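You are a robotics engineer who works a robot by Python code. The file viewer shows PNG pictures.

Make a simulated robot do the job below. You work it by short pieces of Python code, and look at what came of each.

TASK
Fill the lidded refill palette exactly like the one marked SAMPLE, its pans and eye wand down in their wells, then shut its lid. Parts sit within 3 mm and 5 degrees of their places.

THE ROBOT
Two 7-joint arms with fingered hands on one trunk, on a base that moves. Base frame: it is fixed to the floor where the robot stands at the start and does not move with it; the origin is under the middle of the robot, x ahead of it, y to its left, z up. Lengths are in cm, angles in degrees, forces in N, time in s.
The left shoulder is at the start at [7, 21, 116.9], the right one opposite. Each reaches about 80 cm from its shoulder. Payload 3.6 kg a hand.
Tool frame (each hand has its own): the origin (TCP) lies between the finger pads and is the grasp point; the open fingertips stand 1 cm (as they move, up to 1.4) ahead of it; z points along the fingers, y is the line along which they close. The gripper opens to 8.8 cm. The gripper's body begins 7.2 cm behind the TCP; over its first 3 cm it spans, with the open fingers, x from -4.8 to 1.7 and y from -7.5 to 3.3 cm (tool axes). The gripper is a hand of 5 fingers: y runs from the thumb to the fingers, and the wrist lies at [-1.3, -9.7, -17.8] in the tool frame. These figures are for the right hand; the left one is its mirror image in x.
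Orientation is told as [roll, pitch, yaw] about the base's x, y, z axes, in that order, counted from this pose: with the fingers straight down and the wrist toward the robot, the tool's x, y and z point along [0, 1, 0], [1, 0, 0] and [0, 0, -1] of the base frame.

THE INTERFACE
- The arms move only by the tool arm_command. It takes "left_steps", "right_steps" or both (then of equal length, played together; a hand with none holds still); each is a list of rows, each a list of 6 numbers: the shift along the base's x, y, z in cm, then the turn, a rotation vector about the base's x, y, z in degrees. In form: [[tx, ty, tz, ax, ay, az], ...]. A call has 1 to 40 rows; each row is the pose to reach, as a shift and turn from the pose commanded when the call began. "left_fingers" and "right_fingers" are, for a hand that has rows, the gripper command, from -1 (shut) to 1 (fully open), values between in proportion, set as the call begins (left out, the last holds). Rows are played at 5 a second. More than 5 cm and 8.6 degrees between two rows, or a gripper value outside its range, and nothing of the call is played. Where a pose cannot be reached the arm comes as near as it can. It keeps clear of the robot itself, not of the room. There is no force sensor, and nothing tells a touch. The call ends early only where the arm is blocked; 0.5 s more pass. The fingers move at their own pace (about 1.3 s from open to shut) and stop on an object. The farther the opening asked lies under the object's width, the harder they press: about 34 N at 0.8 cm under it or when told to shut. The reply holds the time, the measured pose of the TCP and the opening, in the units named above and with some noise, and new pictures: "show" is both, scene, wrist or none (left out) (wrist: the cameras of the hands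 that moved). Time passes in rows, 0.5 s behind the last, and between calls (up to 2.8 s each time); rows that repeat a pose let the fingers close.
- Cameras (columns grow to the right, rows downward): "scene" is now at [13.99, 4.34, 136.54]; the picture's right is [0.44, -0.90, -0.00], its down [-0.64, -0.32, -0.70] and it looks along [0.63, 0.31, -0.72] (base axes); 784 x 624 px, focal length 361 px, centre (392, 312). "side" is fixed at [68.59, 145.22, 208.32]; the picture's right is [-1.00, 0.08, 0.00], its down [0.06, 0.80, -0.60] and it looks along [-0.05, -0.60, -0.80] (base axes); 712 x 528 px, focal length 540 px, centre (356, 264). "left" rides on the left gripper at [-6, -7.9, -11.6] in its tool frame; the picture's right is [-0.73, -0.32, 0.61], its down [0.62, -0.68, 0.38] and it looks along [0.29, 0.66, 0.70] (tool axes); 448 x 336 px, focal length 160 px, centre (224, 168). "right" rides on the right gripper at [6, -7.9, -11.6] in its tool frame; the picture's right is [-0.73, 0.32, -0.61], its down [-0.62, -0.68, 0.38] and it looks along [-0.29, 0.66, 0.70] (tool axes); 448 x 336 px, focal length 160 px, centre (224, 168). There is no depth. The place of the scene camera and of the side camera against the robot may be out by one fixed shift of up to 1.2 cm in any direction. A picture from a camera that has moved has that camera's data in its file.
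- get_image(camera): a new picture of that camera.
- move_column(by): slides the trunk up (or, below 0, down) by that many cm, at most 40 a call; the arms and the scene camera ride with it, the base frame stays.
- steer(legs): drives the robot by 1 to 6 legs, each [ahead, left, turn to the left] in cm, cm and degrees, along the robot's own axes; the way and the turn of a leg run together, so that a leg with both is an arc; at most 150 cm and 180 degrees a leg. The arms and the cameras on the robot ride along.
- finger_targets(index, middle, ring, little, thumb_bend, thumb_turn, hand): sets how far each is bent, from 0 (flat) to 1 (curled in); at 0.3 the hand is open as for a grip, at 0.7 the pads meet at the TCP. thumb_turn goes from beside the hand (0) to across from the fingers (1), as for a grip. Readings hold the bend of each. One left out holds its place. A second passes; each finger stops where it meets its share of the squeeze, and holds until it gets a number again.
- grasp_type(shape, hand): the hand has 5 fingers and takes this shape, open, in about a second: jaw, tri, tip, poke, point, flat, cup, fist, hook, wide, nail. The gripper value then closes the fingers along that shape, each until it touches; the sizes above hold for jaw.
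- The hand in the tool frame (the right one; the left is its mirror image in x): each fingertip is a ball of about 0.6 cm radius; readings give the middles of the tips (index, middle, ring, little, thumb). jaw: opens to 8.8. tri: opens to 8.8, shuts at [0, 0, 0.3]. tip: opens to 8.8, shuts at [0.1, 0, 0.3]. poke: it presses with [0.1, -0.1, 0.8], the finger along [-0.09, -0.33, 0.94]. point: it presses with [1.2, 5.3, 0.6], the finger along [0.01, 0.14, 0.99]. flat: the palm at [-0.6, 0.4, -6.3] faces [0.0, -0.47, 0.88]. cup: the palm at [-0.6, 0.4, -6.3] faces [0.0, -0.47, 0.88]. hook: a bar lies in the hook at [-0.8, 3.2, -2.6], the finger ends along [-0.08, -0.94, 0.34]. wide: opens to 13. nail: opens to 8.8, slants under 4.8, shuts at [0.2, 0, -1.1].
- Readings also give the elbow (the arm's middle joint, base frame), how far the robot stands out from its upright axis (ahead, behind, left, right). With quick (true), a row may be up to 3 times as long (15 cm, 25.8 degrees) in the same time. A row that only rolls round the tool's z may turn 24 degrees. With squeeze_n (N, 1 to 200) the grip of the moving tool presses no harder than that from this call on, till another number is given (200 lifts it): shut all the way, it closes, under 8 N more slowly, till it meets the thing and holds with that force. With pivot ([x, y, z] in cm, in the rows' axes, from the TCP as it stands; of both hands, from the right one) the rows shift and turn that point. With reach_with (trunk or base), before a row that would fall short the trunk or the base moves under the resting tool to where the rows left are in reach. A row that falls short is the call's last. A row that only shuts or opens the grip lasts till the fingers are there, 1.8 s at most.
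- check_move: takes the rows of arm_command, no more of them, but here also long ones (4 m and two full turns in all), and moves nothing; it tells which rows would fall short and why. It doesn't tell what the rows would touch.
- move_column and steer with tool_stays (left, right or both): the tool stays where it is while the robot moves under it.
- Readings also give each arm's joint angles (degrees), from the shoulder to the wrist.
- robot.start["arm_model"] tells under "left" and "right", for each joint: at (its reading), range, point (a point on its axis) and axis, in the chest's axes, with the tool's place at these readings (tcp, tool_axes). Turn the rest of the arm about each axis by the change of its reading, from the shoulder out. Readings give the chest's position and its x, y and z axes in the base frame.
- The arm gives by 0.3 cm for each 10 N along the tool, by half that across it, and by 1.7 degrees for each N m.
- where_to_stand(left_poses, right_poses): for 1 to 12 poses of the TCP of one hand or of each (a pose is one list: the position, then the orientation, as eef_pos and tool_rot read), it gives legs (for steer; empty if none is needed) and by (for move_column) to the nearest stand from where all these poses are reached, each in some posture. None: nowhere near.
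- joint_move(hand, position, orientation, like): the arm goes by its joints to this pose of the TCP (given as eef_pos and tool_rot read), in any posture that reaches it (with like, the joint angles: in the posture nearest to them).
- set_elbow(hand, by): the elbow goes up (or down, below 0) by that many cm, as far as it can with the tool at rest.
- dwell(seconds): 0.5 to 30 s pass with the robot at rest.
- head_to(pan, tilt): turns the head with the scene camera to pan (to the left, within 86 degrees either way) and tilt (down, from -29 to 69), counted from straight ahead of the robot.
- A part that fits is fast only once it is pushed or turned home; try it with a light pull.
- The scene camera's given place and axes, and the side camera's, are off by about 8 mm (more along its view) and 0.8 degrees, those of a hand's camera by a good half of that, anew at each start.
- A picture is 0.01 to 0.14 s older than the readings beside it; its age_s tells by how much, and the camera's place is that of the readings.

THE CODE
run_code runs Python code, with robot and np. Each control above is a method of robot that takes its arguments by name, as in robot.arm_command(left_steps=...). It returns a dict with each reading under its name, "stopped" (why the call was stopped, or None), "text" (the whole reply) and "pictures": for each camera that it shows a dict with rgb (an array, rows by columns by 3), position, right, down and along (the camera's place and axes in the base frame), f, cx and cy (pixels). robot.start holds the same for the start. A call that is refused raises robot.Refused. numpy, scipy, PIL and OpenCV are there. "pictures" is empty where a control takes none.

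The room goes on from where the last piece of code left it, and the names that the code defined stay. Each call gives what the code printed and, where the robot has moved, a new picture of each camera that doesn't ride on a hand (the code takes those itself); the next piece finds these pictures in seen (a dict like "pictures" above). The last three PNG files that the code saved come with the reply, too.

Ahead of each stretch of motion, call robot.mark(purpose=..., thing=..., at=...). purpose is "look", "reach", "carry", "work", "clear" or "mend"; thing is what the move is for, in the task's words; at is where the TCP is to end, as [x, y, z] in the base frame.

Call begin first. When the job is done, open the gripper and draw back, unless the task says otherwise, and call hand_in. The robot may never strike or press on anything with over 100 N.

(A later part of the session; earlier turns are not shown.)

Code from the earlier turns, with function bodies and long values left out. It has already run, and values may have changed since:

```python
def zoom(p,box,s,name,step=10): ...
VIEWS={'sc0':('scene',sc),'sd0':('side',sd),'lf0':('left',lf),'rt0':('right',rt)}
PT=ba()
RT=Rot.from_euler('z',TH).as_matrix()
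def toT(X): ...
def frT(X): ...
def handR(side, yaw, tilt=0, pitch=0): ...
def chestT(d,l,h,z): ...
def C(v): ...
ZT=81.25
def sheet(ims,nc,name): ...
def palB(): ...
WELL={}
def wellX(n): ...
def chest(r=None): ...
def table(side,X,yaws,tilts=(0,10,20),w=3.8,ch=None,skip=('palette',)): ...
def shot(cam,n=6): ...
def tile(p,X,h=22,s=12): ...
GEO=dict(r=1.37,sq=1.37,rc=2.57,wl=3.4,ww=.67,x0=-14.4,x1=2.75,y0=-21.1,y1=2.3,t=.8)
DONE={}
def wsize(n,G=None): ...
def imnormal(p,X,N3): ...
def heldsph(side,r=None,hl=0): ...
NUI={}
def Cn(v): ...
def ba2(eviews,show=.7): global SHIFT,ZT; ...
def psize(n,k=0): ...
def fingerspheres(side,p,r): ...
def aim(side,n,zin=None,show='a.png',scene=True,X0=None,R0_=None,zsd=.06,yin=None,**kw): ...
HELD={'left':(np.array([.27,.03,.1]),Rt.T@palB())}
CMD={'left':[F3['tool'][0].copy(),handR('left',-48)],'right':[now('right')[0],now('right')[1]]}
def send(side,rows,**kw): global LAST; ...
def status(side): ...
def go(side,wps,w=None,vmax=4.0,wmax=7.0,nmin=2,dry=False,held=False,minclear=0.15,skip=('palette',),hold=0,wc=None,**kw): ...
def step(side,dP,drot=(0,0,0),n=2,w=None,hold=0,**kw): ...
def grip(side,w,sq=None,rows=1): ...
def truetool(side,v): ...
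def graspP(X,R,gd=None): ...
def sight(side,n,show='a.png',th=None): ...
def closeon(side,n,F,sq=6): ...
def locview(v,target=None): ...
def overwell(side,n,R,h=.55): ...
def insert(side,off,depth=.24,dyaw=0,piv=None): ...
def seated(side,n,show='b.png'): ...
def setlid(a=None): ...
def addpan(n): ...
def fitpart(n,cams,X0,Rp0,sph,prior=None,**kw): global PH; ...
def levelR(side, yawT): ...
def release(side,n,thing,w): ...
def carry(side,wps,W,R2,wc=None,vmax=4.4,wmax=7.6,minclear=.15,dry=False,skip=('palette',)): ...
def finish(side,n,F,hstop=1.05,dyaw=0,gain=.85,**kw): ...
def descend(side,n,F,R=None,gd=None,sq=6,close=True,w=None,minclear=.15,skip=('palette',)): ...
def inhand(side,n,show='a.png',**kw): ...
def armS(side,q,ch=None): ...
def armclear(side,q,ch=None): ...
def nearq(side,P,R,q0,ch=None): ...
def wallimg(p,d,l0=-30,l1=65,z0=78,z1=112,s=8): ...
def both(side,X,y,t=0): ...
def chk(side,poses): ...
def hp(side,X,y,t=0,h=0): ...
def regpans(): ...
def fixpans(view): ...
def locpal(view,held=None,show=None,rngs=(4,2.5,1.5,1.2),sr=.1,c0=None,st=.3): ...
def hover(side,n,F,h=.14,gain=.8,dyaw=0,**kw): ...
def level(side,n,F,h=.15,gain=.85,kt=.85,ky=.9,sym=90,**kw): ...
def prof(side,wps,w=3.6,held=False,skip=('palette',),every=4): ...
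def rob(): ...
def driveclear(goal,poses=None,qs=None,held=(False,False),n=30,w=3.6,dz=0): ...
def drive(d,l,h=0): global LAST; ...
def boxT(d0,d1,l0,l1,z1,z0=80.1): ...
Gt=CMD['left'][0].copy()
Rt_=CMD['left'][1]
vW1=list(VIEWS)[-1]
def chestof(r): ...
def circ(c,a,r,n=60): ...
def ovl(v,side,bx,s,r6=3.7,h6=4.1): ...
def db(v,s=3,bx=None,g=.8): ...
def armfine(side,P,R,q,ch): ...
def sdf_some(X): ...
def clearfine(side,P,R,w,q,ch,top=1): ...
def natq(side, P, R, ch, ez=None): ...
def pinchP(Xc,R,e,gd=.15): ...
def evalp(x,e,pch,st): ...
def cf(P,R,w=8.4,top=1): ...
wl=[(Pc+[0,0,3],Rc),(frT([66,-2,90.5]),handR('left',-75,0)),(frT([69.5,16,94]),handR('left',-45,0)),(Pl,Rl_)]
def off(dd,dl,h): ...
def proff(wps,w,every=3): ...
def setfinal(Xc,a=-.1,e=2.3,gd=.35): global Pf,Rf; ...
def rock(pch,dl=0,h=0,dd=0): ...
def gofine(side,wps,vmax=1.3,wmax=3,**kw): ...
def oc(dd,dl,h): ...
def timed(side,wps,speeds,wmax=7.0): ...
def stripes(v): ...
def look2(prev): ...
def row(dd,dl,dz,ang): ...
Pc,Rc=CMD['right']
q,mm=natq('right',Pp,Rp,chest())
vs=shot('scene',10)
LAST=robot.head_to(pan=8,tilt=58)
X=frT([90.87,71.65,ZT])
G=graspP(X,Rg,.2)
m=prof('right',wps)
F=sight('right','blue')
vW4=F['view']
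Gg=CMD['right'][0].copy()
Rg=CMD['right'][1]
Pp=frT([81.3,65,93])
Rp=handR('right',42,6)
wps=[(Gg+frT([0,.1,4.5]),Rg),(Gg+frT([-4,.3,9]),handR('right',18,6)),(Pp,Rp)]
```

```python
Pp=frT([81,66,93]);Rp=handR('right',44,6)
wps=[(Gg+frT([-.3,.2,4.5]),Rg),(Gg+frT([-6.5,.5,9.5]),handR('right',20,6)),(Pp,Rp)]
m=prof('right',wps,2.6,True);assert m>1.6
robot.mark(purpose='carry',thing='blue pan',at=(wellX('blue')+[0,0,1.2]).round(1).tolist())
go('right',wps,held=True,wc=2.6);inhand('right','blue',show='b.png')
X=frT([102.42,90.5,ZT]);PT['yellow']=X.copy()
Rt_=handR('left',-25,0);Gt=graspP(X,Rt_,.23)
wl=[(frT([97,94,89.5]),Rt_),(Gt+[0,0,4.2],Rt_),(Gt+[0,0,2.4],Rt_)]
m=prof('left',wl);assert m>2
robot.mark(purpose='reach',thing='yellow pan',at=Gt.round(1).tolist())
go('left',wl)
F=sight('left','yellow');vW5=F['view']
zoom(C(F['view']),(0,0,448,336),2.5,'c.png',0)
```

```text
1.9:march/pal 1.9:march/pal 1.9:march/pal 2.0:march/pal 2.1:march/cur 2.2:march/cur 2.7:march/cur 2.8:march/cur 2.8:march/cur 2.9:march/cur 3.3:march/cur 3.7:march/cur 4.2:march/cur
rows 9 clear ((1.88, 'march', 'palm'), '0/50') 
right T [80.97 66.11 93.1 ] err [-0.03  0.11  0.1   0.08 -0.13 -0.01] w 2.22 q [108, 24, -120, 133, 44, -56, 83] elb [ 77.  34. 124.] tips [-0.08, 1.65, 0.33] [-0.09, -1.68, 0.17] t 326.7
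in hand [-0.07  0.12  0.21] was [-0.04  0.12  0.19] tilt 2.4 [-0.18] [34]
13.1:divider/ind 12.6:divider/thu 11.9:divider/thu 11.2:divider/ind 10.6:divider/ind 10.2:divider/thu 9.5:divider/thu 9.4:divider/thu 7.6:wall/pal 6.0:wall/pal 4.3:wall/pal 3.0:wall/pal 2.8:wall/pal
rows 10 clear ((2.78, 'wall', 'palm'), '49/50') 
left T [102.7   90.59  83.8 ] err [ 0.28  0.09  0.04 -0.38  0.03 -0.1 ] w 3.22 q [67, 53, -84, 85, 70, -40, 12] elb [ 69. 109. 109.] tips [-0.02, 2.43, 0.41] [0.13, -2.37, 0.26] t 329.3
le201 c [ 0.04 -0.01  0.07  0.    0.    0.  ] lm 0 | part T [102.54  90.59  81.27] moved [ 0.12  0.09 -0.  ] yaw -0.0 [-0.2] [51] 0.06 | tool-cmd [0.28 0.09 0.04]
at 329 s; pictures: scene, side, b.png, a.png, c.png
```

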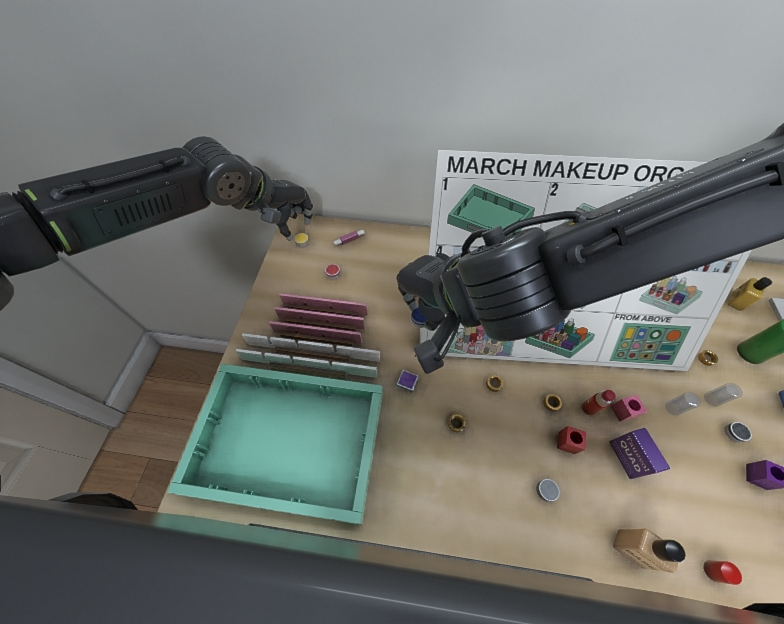

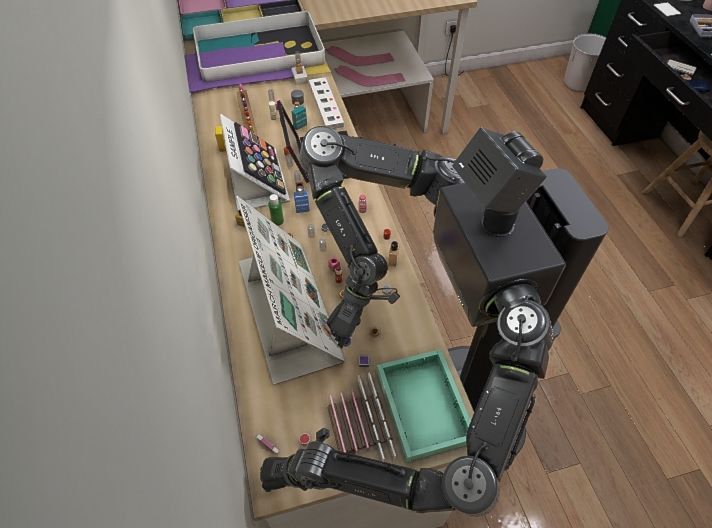

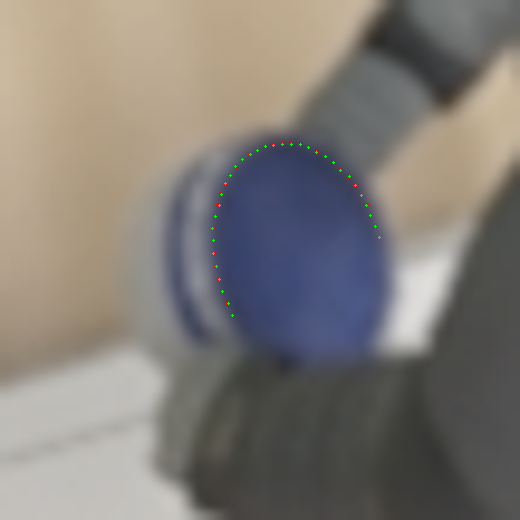

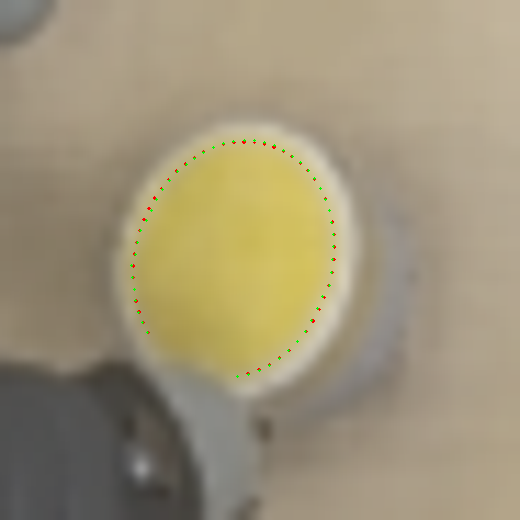

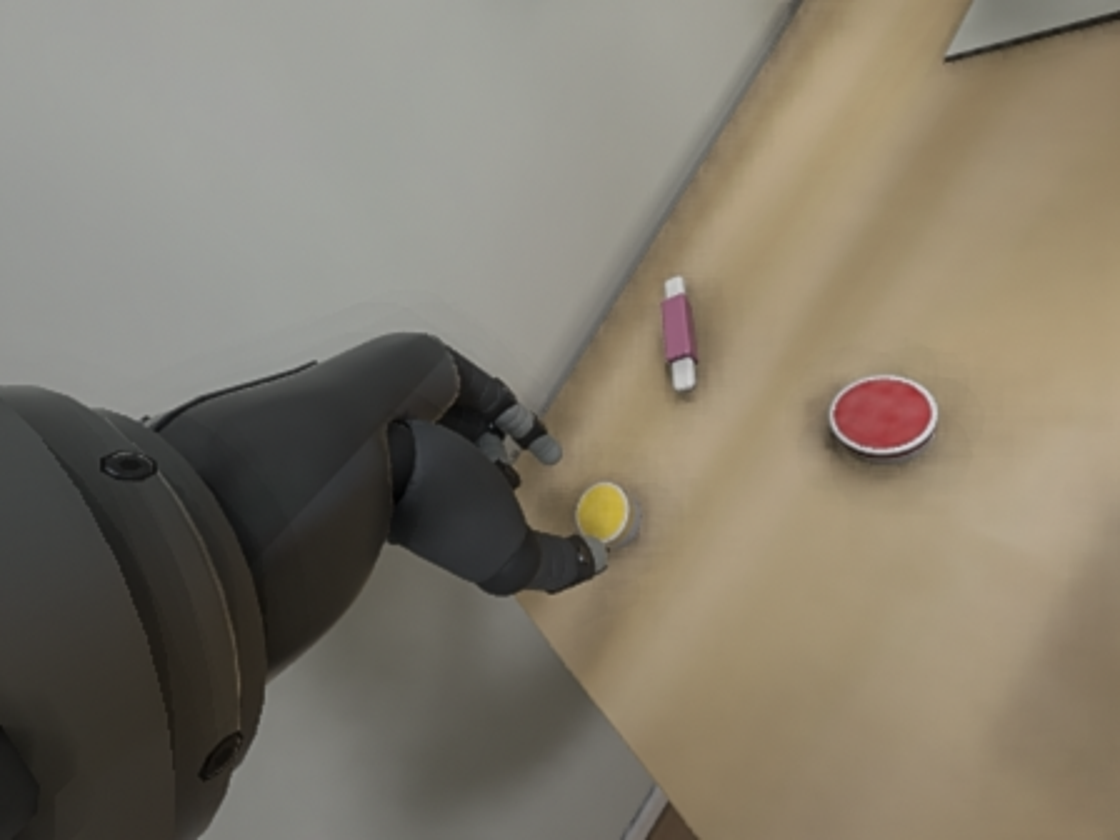

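```python
vW6=shot('scene',10)
descend('left','yellow',F,gd=.2);vW7=list(VIEWS)[-1]
Gt=CMD['left'][0].copy();Rt_=CMD['left'][1];HELD['left']=(HELD['left'][0],Rt_.T@RT)
assert 1.6<LAST['left_width']<2.5
Pl=frT([83.5,89.5,93.5]);Rl_=handR('left',-38,0)
wl=[(Gt+frT([-.2,0,3]),Rt_),(frT([96,90,90]),Rt_),(Pl,Rl_)]
m=prof('left',wl,2.6,True);assert m>2
robot.mark(purpose='carry',thing='yellow pan',at=(wellX('yellow')+[0,0,1.2]).round(1).tolist())
go('left',wl,held=True,wc=2.6);inhand('left','yellow',show='b.png')
driveclear((29,-4,0),held=(True,True),w=2.6)
ch2=chestT(29,-4,0,116.6)
print('blue',end='');table('right',wellX('blue')+[0,0,.9],[38,42,46],tilts=(6,),ch=ch2,w=3.5)
print('yellow',end='');table('left',wellX('yellow')+[0,0,.9],[-25,-35,-42,-48,-55],tilts=(0,),ch=ch2,w=3.4)
```

```text
rows 4 clear ((2.76, 'wall', 'palm'), '0/50') 
left T [102.27  90.5   81.41] err [-0.08 -0.03  0.03 -0.35  0.   -0.15] w 3.22 q [65, 52, -84, 83, 68, -37, 12] elb [ 69. 108. 108.] tips [-0.02, 2.43, 0.41] [0.13, -2.37, 0.26] t 330.5
left T [102.28  90.48  81.42] err [-0.07 -0.05  0.04 -0.33 -0.   -0.13] w 1.87 q [65, 52, -84, 83, 68, -37, 12] elb [ 69. 108. 108.] tips [0.05, 1.49, 0.22] [-0.05, -1.76, 0.33] t 331.9
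le203 c [-0.08 -0.01  0.02  0.    0.    0.  ] lm 0 in hand [ 0.15 -0.07  0.15] tilt 1.4 [-0.17] [28] 0.04 tool-cmd [-0.07 -0.05  0.04]
2.8:wall/pal 3.1:wall/pal 3.8:wall/pal 5.1:wall/pal 6.6:wall/pal 7.8:divider/thu 7.1:divider/thu 6.6:divider/thu 6.2:divider/hel 6.2:divider/hel 6.4:divider/hel 6.9:divider/hel 7.5:divider/hel
rows 9 clear ((2.83, 'wall', 'palm'), '0/50') 
left T [83.83 89.38 93.57] err [ 0.33 -0.12  0.07 -0.24 -0.18  0.18] w 1.89 q [70, 83, -81, 133, 71, -48, 16] elb [ 56. 116. 115.] tips [0.05, 1.49, 0.22] [-0.05, -1.76, 0.33] t 334.2
in hand [ 0.17 -0.07  0.07] was [ 0.15 -0.07  0.15] tilt 0.4 [-0.17] [26]
left hand ((5.41, 'purplebox', 'held'), np.float64(0.79)) arm ((18.8, 'foundation'), np.float64(0.83)) ends [70.  20.3 93.5]
right hand ((2.37, 'mascara', 'held'), np.float64(0.76)) arm ((17.5, 'mascara'), np.float64(0.62)) ends [67.4 -3.2 93. ]
blue  t 6 38:0.6w_tan/th[14] 42:0.8w_pink/th[15] 46:0.6w_pink/th[15]
yellow  t 0 -25:0.1w_pink/in[16] -35:0.4w_pink/in[20] -42:0.7w_pink/in[23] -48:0.7w_silv/th[26] -55:0.5w_rora/in[29]
at 334 s; pictures: scene, side, b.png
```

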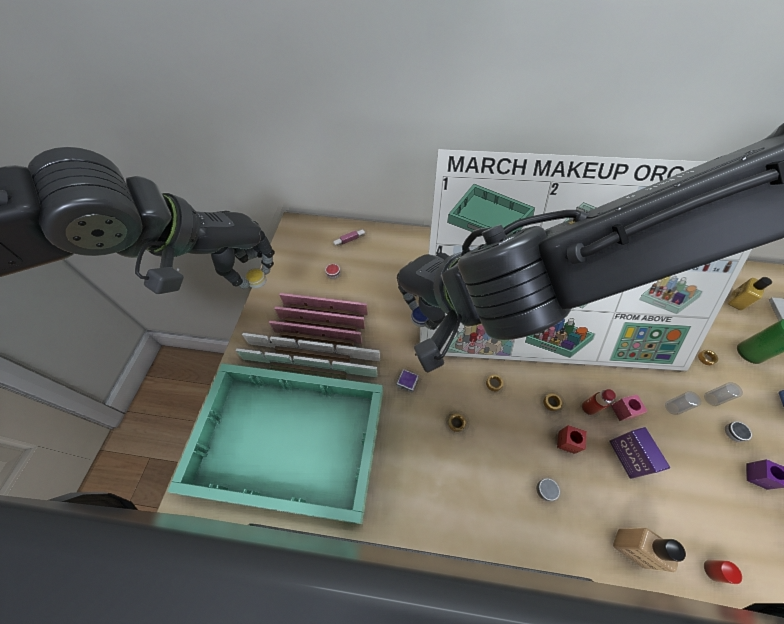

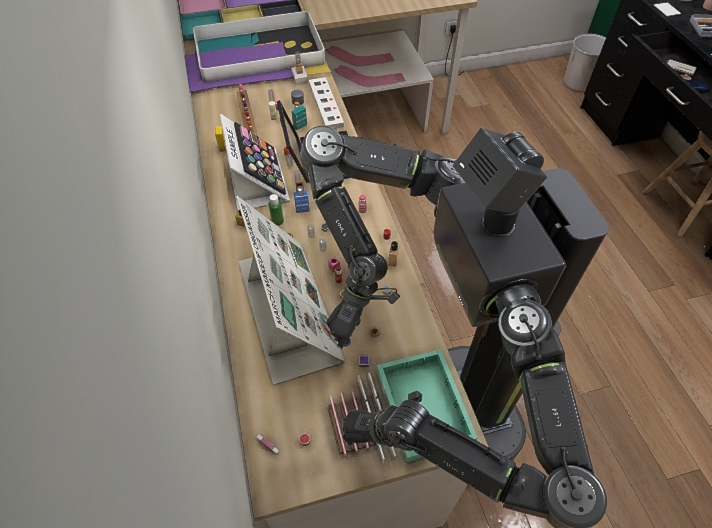

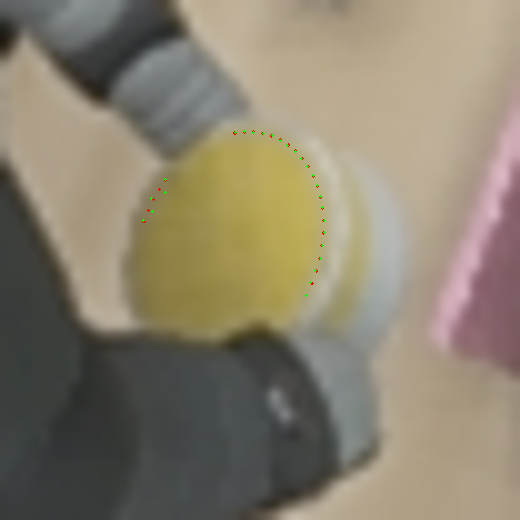

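```python
vW8=shot('scene',10)
robot.mark(purpose='carry',thing='blue pan and yellow pan',at=(wellX('blue')+[0,0,1.2]).round(1).tolist())
drive(27,-3.5,0)
inhand('right','blue',show=None);inhand('left','yellow',show=None)
vs=shot('scene',8);fixpans(vs)
vr=shot('right',8);pl,c,ne,e=locpal(vr,heldsph('right'));NUI[vr]=c;print(c.round(2),ne,e);zoom(C(vr),(40,100,330,336),4,'b.png',0)
R2=handR('right',42,6);W=overwell('right','blue',R2,.5)
wps=[(W+frT([-.3,.6,3.5]),R2)];m=prof('right',wps,2.6,True);assert m>2
robot.mark(purpose='carry',thing='blue pan',at=W.round(1).tolist())
carry('right',wps,W,R2)
F=aim('right','blue',tiltsd=3);HELD['right']=F['hand']
```

```text
stopped None robot [27.   -1.34 -0.7 ] t 338.4
left T [68.37 22.51 93.48] err [ 0.33 -0.12  0.07 -0.24 -0.18  0.18] w 1.86 q [70, 83, -81, 133, 72, -48, 16] elb [ 40.  50. 115.] tips [0.05, 1.49, 0.22] [-0.05, -1.76, 0.33] t 338.4
right T [65.37 -0.79 93.02] err [-0.03  0.11  0.1   0.08 -0.13 -0.01] w 2.28 q [108, 24, -120, 133, 44, -56, 83] elb [ 62. -32. 125.] tips [-0.08, 1.65, 0.33] [0.0, -1.65, 0.28] t 338.4
in hand [-0.06  0.12  0.17] was [-0.04  0.12  0.19] tilt 2.1 [-0.18] [33]
in hand [ 0.16 -0.07  0.03] was [ 0.15 -0.07  0.15] tilt 2.6 [-0.17] [32]
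{'rbrown': [0.01, 0.02], 'rorange': [0.02, 0.09], 'pink': [-0.02, -0.05], 'silver': [0.02, -0.06], 'gold': [0.03, -0.05], 'charsq': [0.03, -0.03]}
[ 0.16  0.14  0.05  0.01 -0.01 -0.01] 5153 0.16602265948478506
7.6:jar/ind 7.6:jar/ind 7.6:jar/ind 7.4:w_green/hel 6.9:w_brown/hel 6.5:w_white/hel 5.9:w_white/hel 5.3:w_white/hel 4.8:w_white/hel 4.2:w_white/hel 3.8:w_white/hel 3.5:w_white/hel 3.3:w_white/hel
rows 10 clear ((0.99, 'w_pink', 'thumb'), '50/51') 
right T [ 68.03 -11.    83.01] err [-0.02  0.    0.11 -0.18 -0.02  0.  ] w 2.28 q [92, 44, -127, 128, 24, -47, 71] elb [ 57. -42. 115.] tips [-0.08, 1.65, 0.33] [0.0, -1.65, 0.28] t 340.7
ri210 c[ 0.04  0.1  -0.06  0.02 -0.02  0.01] n9180 e0.14 | sc211 c[-0.05 -0.04  0.01] n14253 e0.13
 bottom-well [-0.1   0.03  0.68] normal [ 0.045 -0.011  0.999] yaw 37.9 in hand [-0.03  0.07  0.11] was [-0.04  0.12  0.19] g [-0.19 -0.18] [32, 16, 38, 21] rms 0.06 tool rel well [-0.13 -0.01  1.98]
at 341 s; pictures: scene, side, b.png, a.png
```

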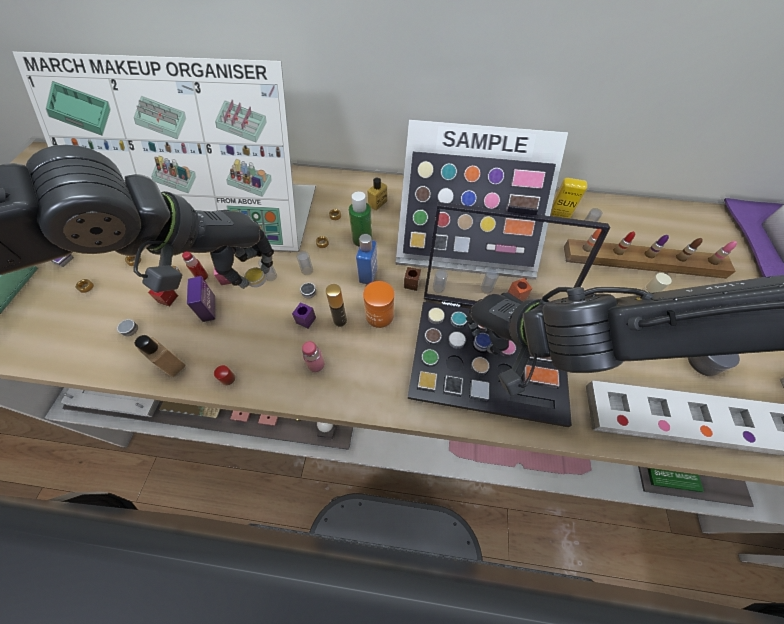

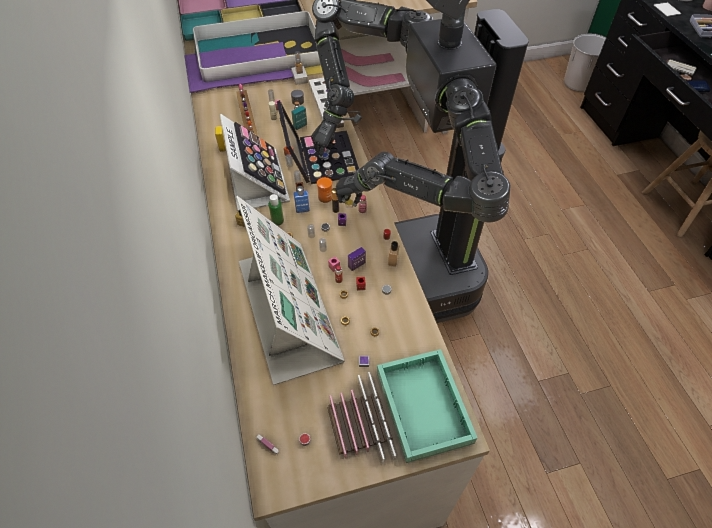

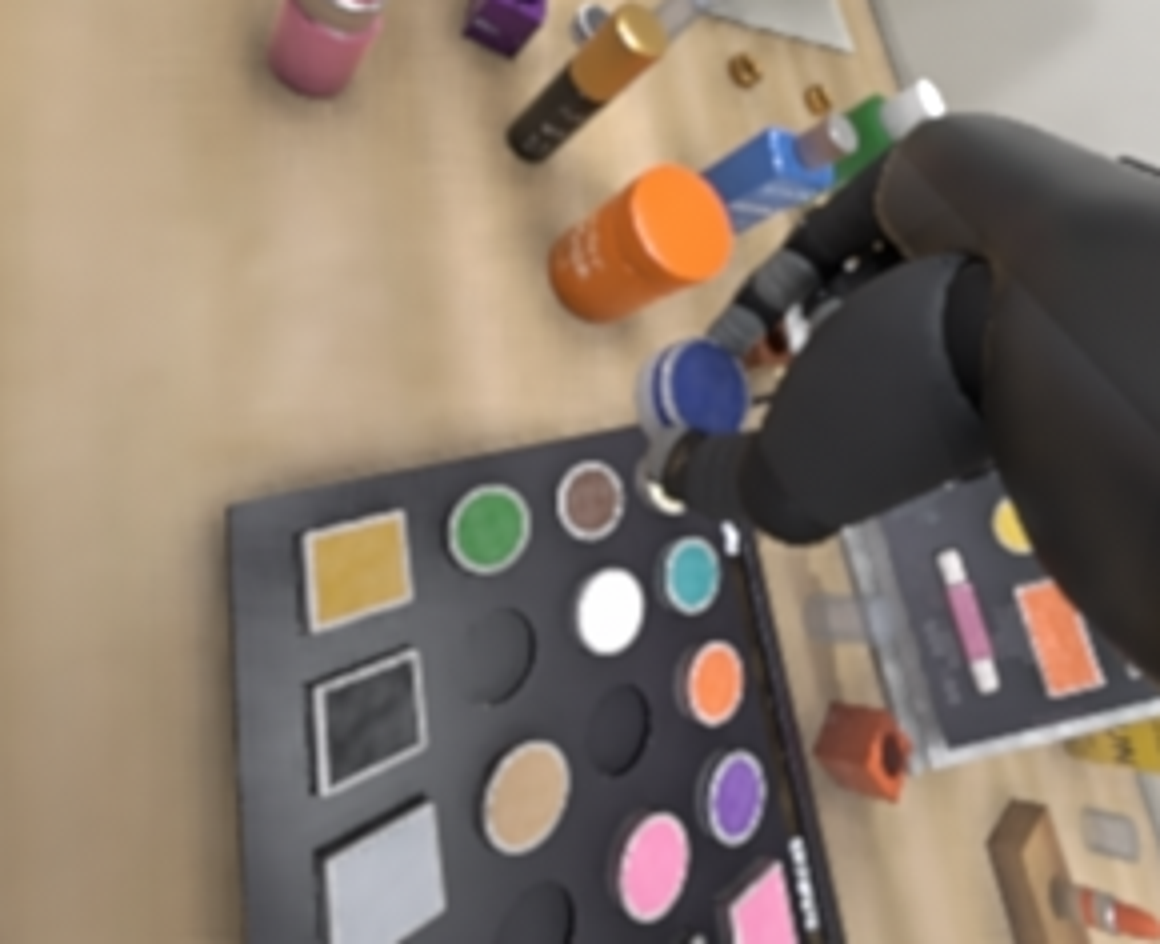

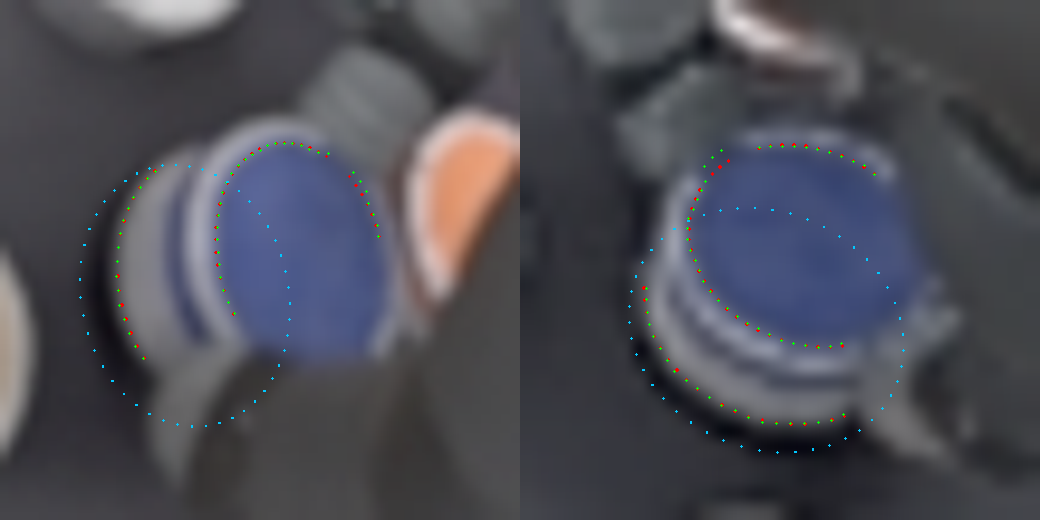

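```python
F=finish('right','blue',F,1.12)
```

```text
right T [ 68.17 -10.92  82.17] err [ 0.03  0.11  0.14 -0.06 -0.07  0.05] w 2.28 q [90, 44, -127, 127, 23, -47, 72] elb [ 57. -42. 115.] tips [0.01, 1.61, 0.23] [0.0, -1.65, 0.28] t 341.6
ri212 c[ 0.03  0.02 -0.02 -0.05  0.03 -0.02] n11161 e0.11 | sc213 c[-0.05 -0.04 -0.  ] n12244 e0.14
 bottom-well [ 0.01  0.06 -0.21] normal [ 0.042 -0.022  0.999] yaw 37.9 in hand [-0.03  0.06  0.12] was [-0.03  0.07  0.11] g [-0.19 -0.18] [32, 35] rms 0.07 tool rel well [-0.01  0.02  1.11]
at 342 s; pictures: scene, side, a.png
```

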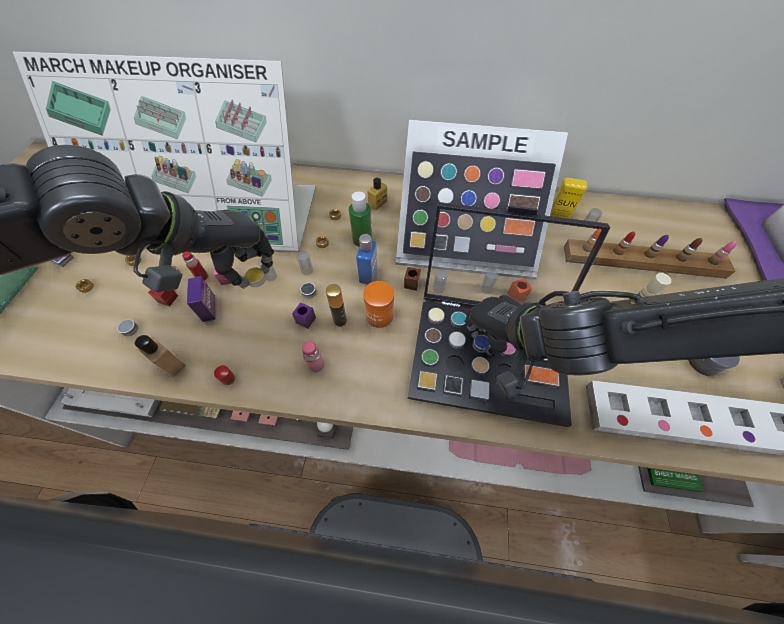

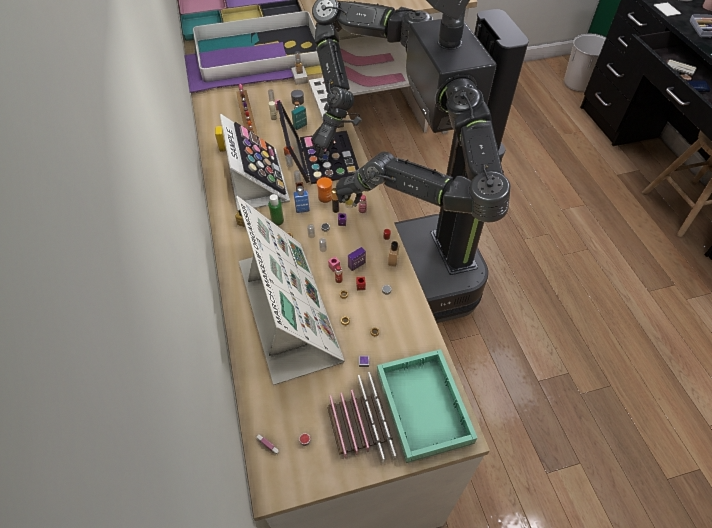

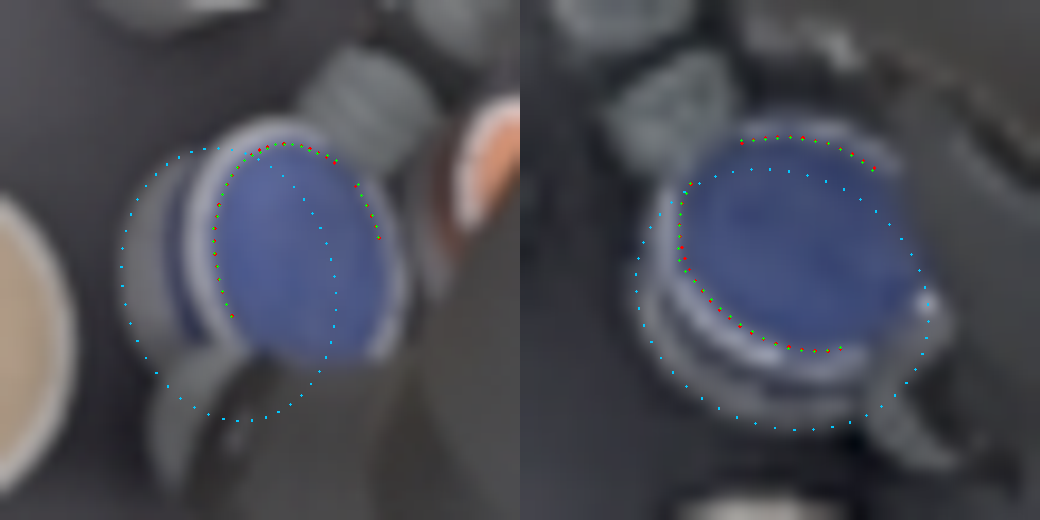

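```python
assert release('right','blue','blue pan',3.5)
Pc,Rc=CMD['right'];Pp=frT([68,-31,93]);Rp=handR('right',42,0)
wps=[(Pc+[0,0,3],Rc),(frT([67.5,-19,90.5]),handR('right',42,3)),(Pp,Rp)]
m=prof('right',wps);assert m>2
robot.mark(purpose='clear',thing='blue pan',at=Pp.round(1).tolist())
go('right',wps,wc=3.5)
R2=handR('left',-46,0);W=overwell('left','yellow',R2,.5)
wl=[(frT([67,8,92.8]),handR('left',-42,0)),(frT([64.8,-8,88]),R2),(W+[0,0,3],R2)]
m=prof('left',wl,2.6,True);assert m>2
robot.mark(purpose='carry',thing='yellow pan',at=W.round(1).tolist())
carry('left',wl,W,R2)
F=aim('left','yellow',tiltsd=3);HELD['left']=F['hand']
```

```text
right T [ 68.2  -11.    82.15] err [ 0.06  0.03  0.06 -0.07 -0.08  0.06] w 3.3 q [90, 44, -127, 127, 23, -47, 71] elb [ 58. -42. 115.] tips [0.13, 2.2, 0.35] [0.01, -2.22, 0.32] t 343.6
ri214 seated? top-well [0.   0.01 0.93] normal [ 0.04  -0.003  0.999] yaw 0.0 [-0.2] [41] 0.06
Traceback (most recent call last):
  File "code166", line 1, in <module>
    assert release('right','blue','blue pan',3.5)
           ~~~~~~~^^^^^^^^^^^^^^^^^^^^^^^^^^^^^^^
AssertionError
at 344 s; pictures: scene, side, b.png
```

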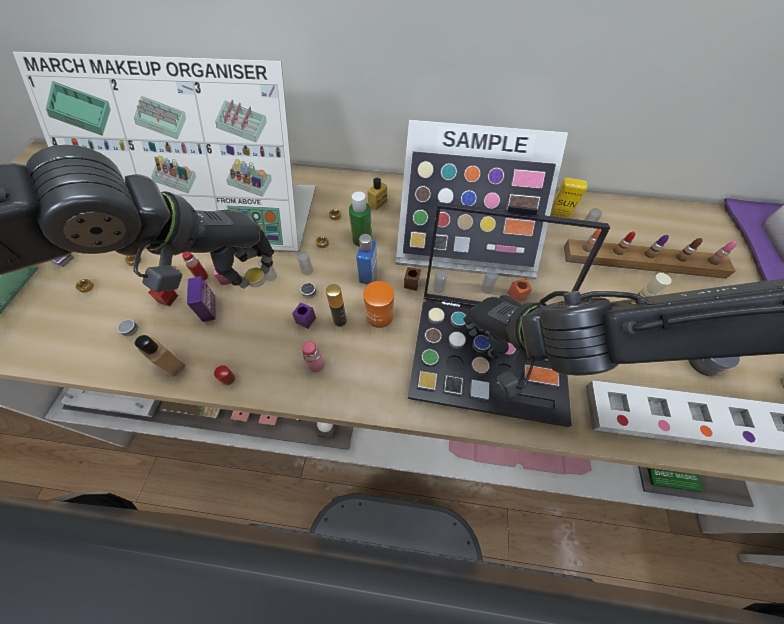

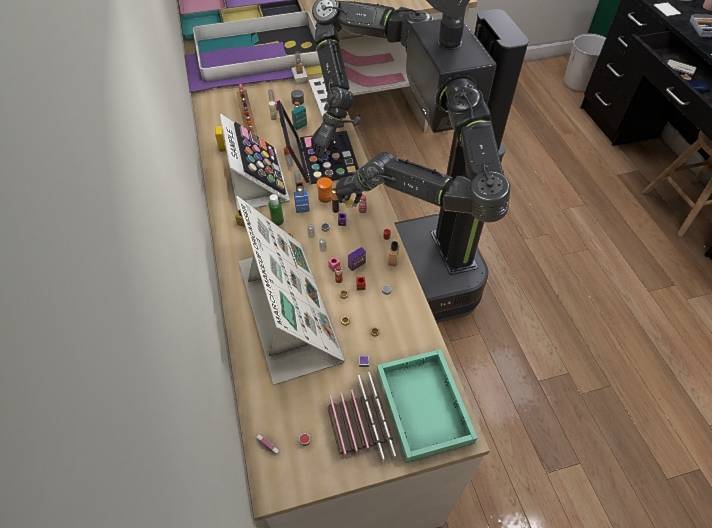

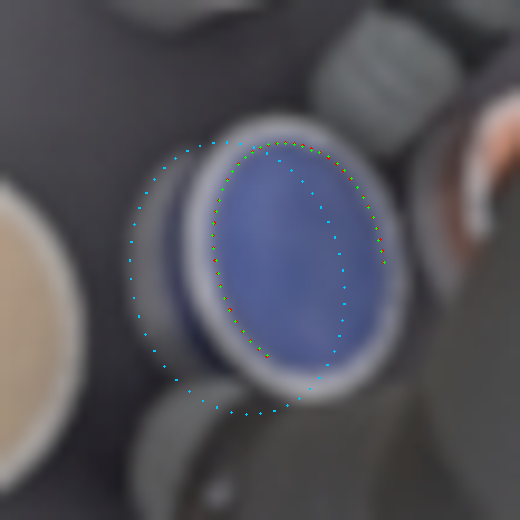

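```python
def seat2(side,n,show='a.png'):
    hs=heldsph(side);v=shot(side,10);pl,c,ne,e=locpal(v,hs);NUI[v]=c;vs=shot('scene',10);ps,cs,ne,e=locpal(vs,hs,rngs=(2.5,1.5,1.2));NUI[vs]=cs
    out={}
    for k in ([n] if isinstance(n,str) else n):
        F=fitpart(k,[pl,ps],wellX(k)+[0,0,.85],palB(),fingerspheres(side,pl,LAST),show=show if not out else None,bottom=False,tiltsd=5)
        Rl=palB().T@F['R'];print(k,'top-well',((F['X']-wellX(k))@palB()).round(2),'normal',Rl[:,2].round(3),F['g'],F['n'],round(F['rms'],2));out[k]=F
    return out
o=seat2('right',['blue','tan','white','green','brown'])
```

```text
blue top-well [0.08 0.03 0.83] normal [ 0.027 -0.02   0.999] [-0.2  -0.18] [41, 50] 0.07
tan top-well [0.07 0.04 0.78] normal [-0.006  0.004  1.   ] [-0.16 -0.19] [60, 60] 0.08
white top-well [-0.04  0.09  0.9 ] normal [-0.003 -0.005  1.   ] [-0.08 -0.03] [60, 60] 0.08
green top-well [-0.02  0.03  0.84] normal [0.023 0.028 0.999] [-0.19 -0.21] [60, 60] 0.06
brown top-well [-0.06  0.01  0.83] normal [0.004 0.005 1.   ] [-0.19 -0.18] [60, 60] 0.09
at 344 s; pictures: a.png
```

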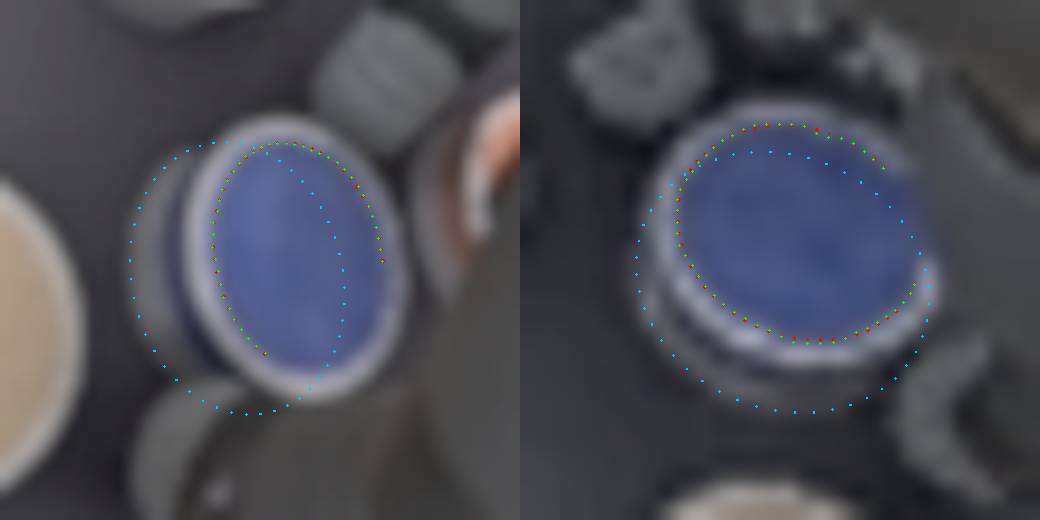

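```python
DONE['blue']=o['blue']['X'];addpan('blue')
Pc,Rc=CMD['right'];Pp=frT([68,-31,93]);Rp=handR('right',42,0)
wps=[(Pc+[0,0,3],Rc),(frT([67.5,-19,90.5]),handR('right',42,3)),(Pp,Rp)]
m=prof('right',wps);assert m>2
robot.mark(purpose='clear',thing='blue pan',at=Pp.round(1).tolist())
go('right',wps,wc=3.5)
R2=handR('left',-46,0);W=overwell('left','yellow',R2,.5)
wl=[(frT([67,8,92.8]),handR('left',-42,0)),(frT([64.8,-8,88]),R2),(W+[0,0,3],R2)]
m=prof('left',wl,2.6,True);assert m>2
robot.mark(purpose='carry',thing='yellow pan',at=W.round(1).tolist())
carry('left',wl,W,R2)
F=aim('left','yellow',tiltsd=3);HELD['left']=F['hand']
```

```text
0.4:w_blue/ind 1.4:w_blue/ind 2.7:w_pink/thu 3.9:w_pink/thu 5.0:w_rbrow/thu 6.1:w_rbrow/thu 6.2:lidR/cur 5.7:lidR/cur 5.7:lidR/cur 5.8:lidR/cur 5.4:tealbox/thu 5.0:tealbox/ind 4.6:tealbox/ind
rows 9 clear ((0.38, 'w_blue', 'index'), '0/50') 
right T [ 67.99 -31.19  93.1 ] err [-0.01 -0.19  0.1   0.27 -0.12  0.05] w 3.63 q [106, 90, -118, 125, 89, -43, -9] elb [ 36. -53. 116.] tips [0.07, 2.42, 0.25] [-0.05, -2.49, 0.27] t 345.9
6.2:mascara/ind 4.1:mascara/ind 3.0:mascara/hel 2.9:mascara/hel 3.3:mascara/hel 4.7:jar/hel 4.7:jar/hel 5.4:jar/hel 5.6:w_green/hel 5.1:w_white/hel 3.8:w_tan/hel 3.0:w_tan/hel 2.9:w_tan/hel
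rows 16 clear ((0.94, 'w_rorange', 'index'), '50/51') 
left T [ 63.98 -14.92  82.94] err [-0.06 -0.1   0.07 -0.24  0.04 -0.01] w 1.86 q [65, 10, -98, 110, 30, -68, 64] elb [ 62.  22. 104.] tips [0.05, 1.49, 0.22] [-0.05, -1.76, 0.33] t 349.9
le217 c[-0.05  0.05  0.    0.03  0.01  0.  ] n2261 e0.09 | sc218 c[-0.03 -0.03  0.02] n11165 e0.14
 bottom-well [ 0.02 -0.06  0.54] normal [0.011 0.004 1.   ] yaw -18.2 in hand [ 0.19 -0.    0.18] was [ 0.15 -0.07  0.15] g [-0.17 -0.16] [27, 14, 0, 3] rms 0.08 tool rel well [-0.09 -0.2   1.92]
at 350 s; pictures: scene, side, a.png
```

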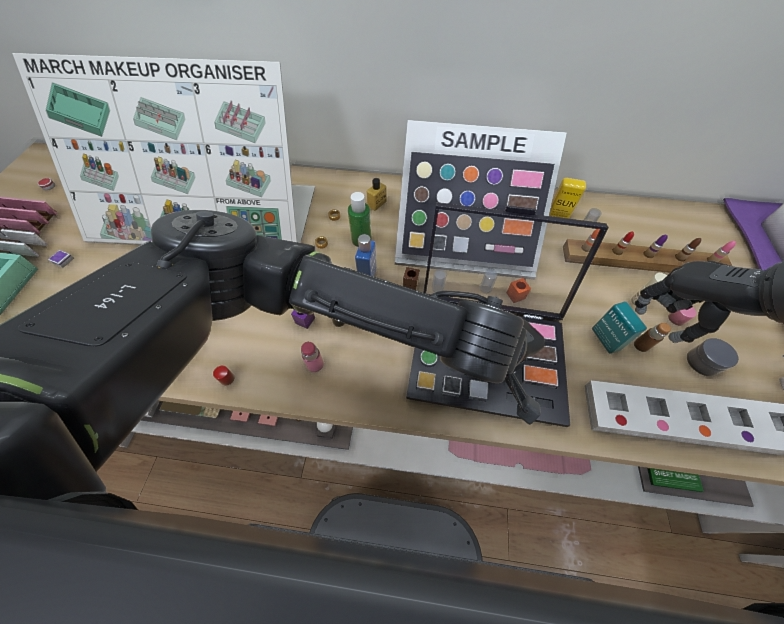

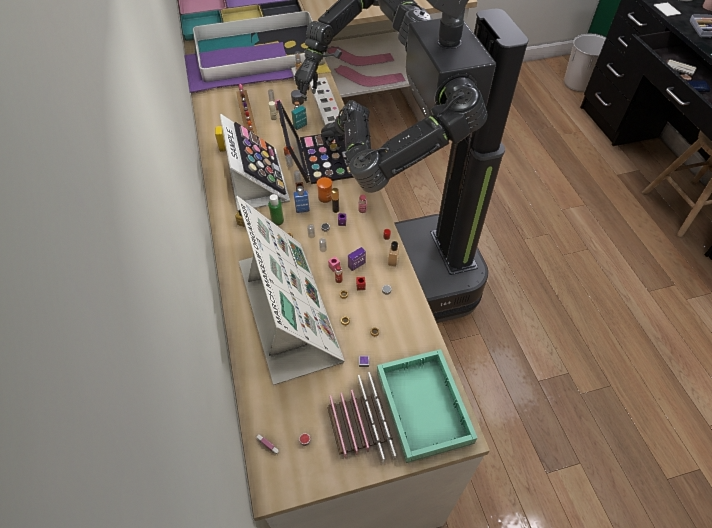

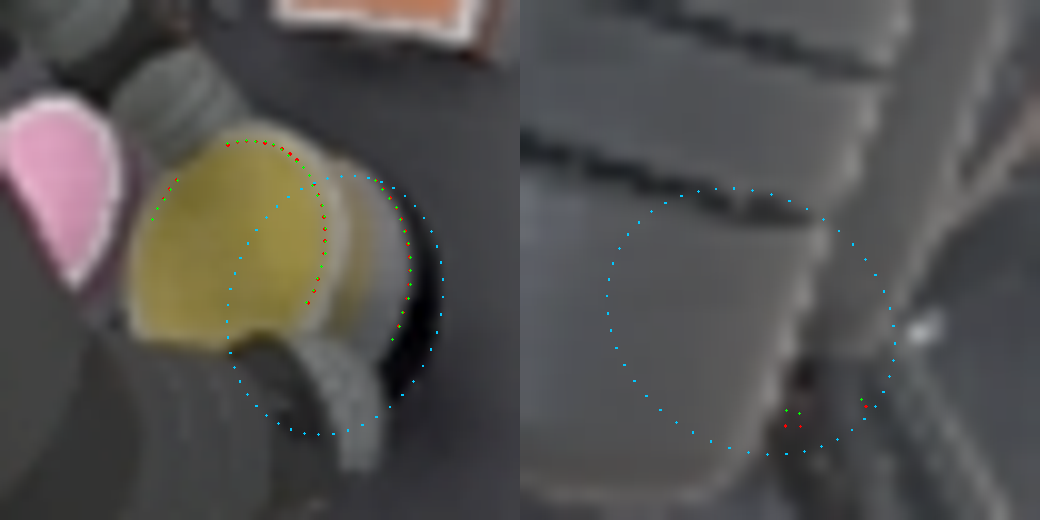

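```python
HELD['left']=(np.array([.12,-.09,.06]),HELD['left'][1])
F=aim('left','yellow',tiltsd=3,scene=False,yin=-.1,zsd=.05,show=None);HELD['left']=F['hand']
F=finish('left','yellow',F,1.03,scene=False,yin=-.1)
p=Cn(list(VIEWS)[-1]);q=dict(p);q['rgb']=(255*(p['rgb']/255.)**.6);tile(q,wellX('yellow')+[0,0,.5],32,14)[0].save('b.png')
```

```text
le219 c[-0.05  0.05  0.    0.03  0.01  0.  ] n2260 e0.10
 bottom-well [-0.07 -0.03  0.64] normal [ 0.022 -0.004  1.   ] yaw -18.2 in hand [ 0.15 -0.07  0.08] was [ 0.12 -0.09  0.06] g [-0.17] [28, 14] rms 0.09 tool rel well [-0.09 -0.2   1.92]
left T [ 64.03 -14.76  82.1 ] err [-0.06  0.03  0.13 -0.11  0.02 -0.08] w 1.86 q [64, 10, -99, 109, 29, -67, 64] elb [ 61.  22. 103.] tips [0.05, 1.49, 0.22] [-0.05, -1.76, 0.33] t 350.8
le220 c[ 0.   -0.05 -0.02 -0.04  0.02  0.04] n1243 e0.11
 bottom-well [-0.01 -0.01 -0.2 ] normal [ 0.019 -0.005  1.   ] yaw -18.2 in hand [ 0.14 -0.07  0.07] was [ 0.15 -0.07  0.08] g [-0.17] [29] rms 0.11 tool rel well [-0.03 -0.17  1.07]
at 351 s; pictures: scene, side, a.png, b.png
```

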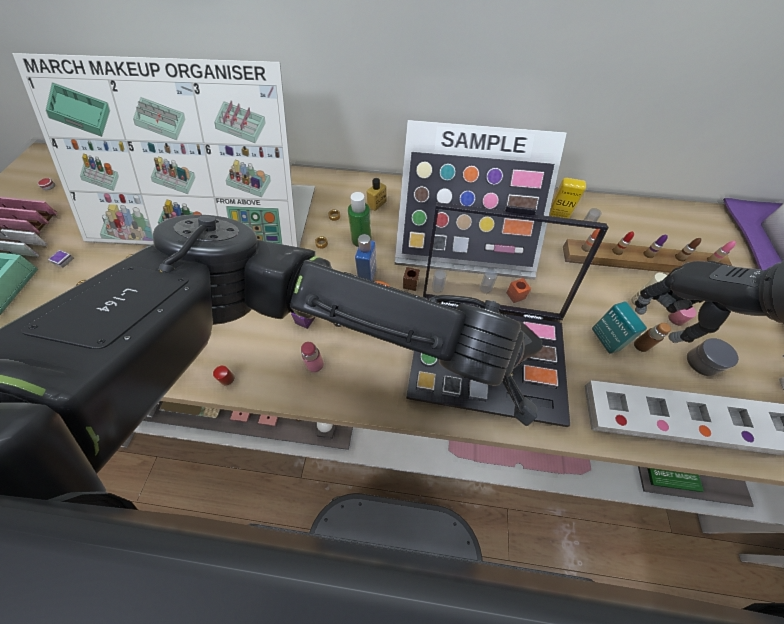

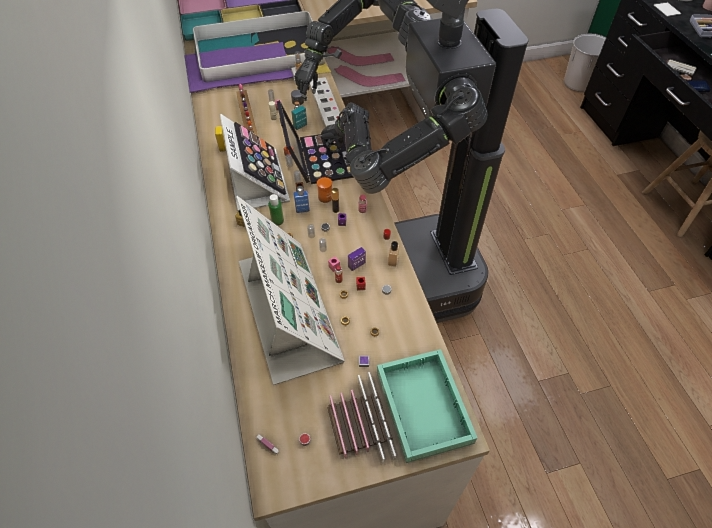

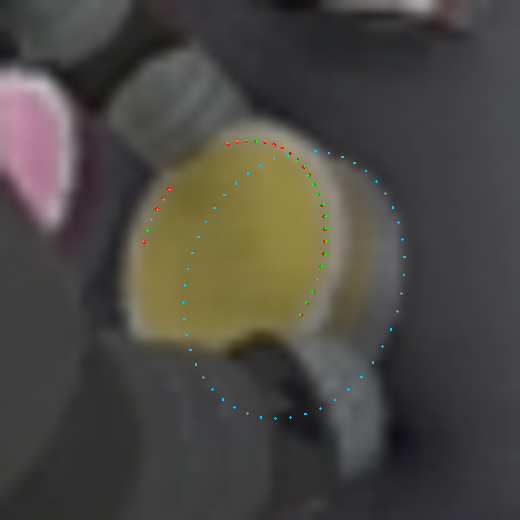

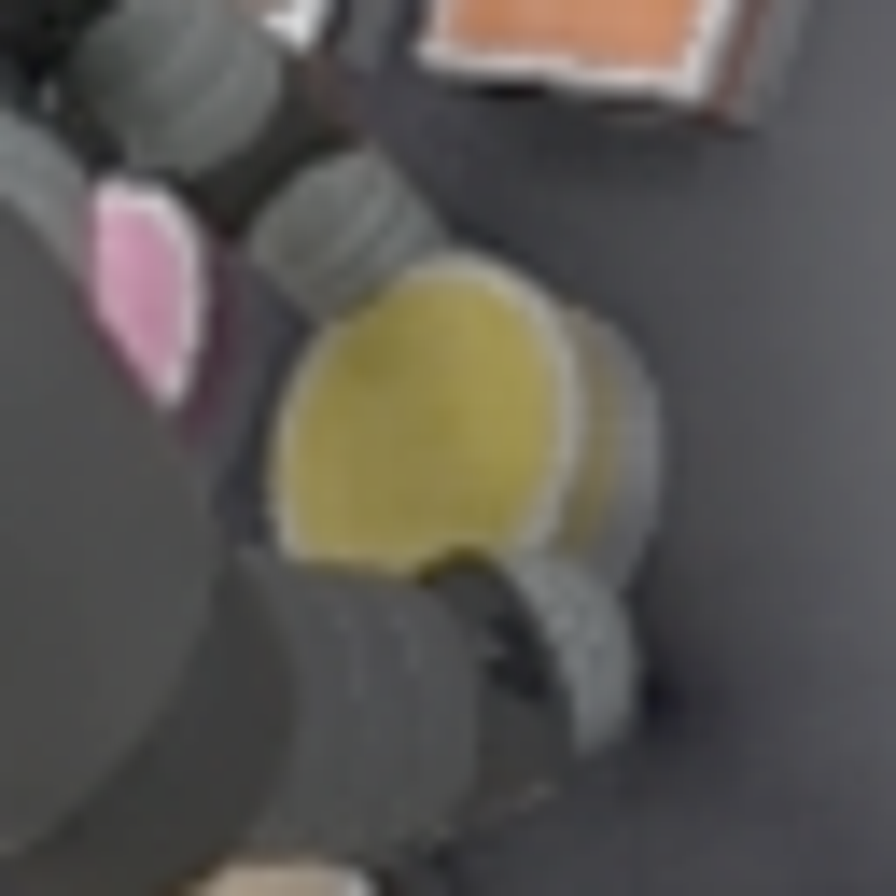

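```python
print(release('left','yellow','yellow pan',3.4))
WV=[vW1,vW4,vW5,vW7,vW6,'le138','ri135','le132'];ims=[]
for v in WV:
    p=Cn(v);X=PT['wand'].copy();X[2]=80.8;h=int(p['f']/np.linalg.norm(X-p['position'])*4.6);ims.append(tile(p,X,h,360/(2*h))[0]);print(v,toT(p['position']).round(1))
sheet(ims,4,'a.png'); print(wsize('wand'),WELL['wand'],GEO)
```

```text
left T [ 64.05 -14.7   82.16] err [-0.05  0.09  0.13 -0.12  0.08  0.03] w 3.12 q [64, 10, -99, 109, 29, -67, 64] elb [ 62.  22. 103.] tips [0.0, 2.33, 0.44] [0.03, -2.37, 0.33] t 352.8
le221 seated? top-well [0.   0.04 0.74] normal [0.018 0.017 1.   ] yaw -0.0 [-0.17] [42] 0.06
True
le140 [91.9 73.1 93.2]
ri198 [82.6 77.4 94.7]
le201 [92.8 88.5 95.7]
le203 [92.3 88.4 93.3]
sc202 [ 56.1  66.8 133.1]
le138 [92.2 72.9 95.7]
ri135 [73.5 71.4 95.5]
le132 [ 78.5  95.3 106.6]
(0.655140266555552, 3.395264493847976) [-11.70165778 -15.49247829   0.        ] {'r': 1.3468495519801418, 'sq': 1.3620384690301555, 'rc': 2.5481719186919674, 'wl': 3.395264493847976, 'ww': 0.655140266555552, 'x0': -14.44303393082237, 'x1': 2.75, 'y0': -21.082096070707316, 'y1': 2.4813689698977552, 't': 0.8912984959794553}
at 353 s; pictures: scene, side, b.png, a.png
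```

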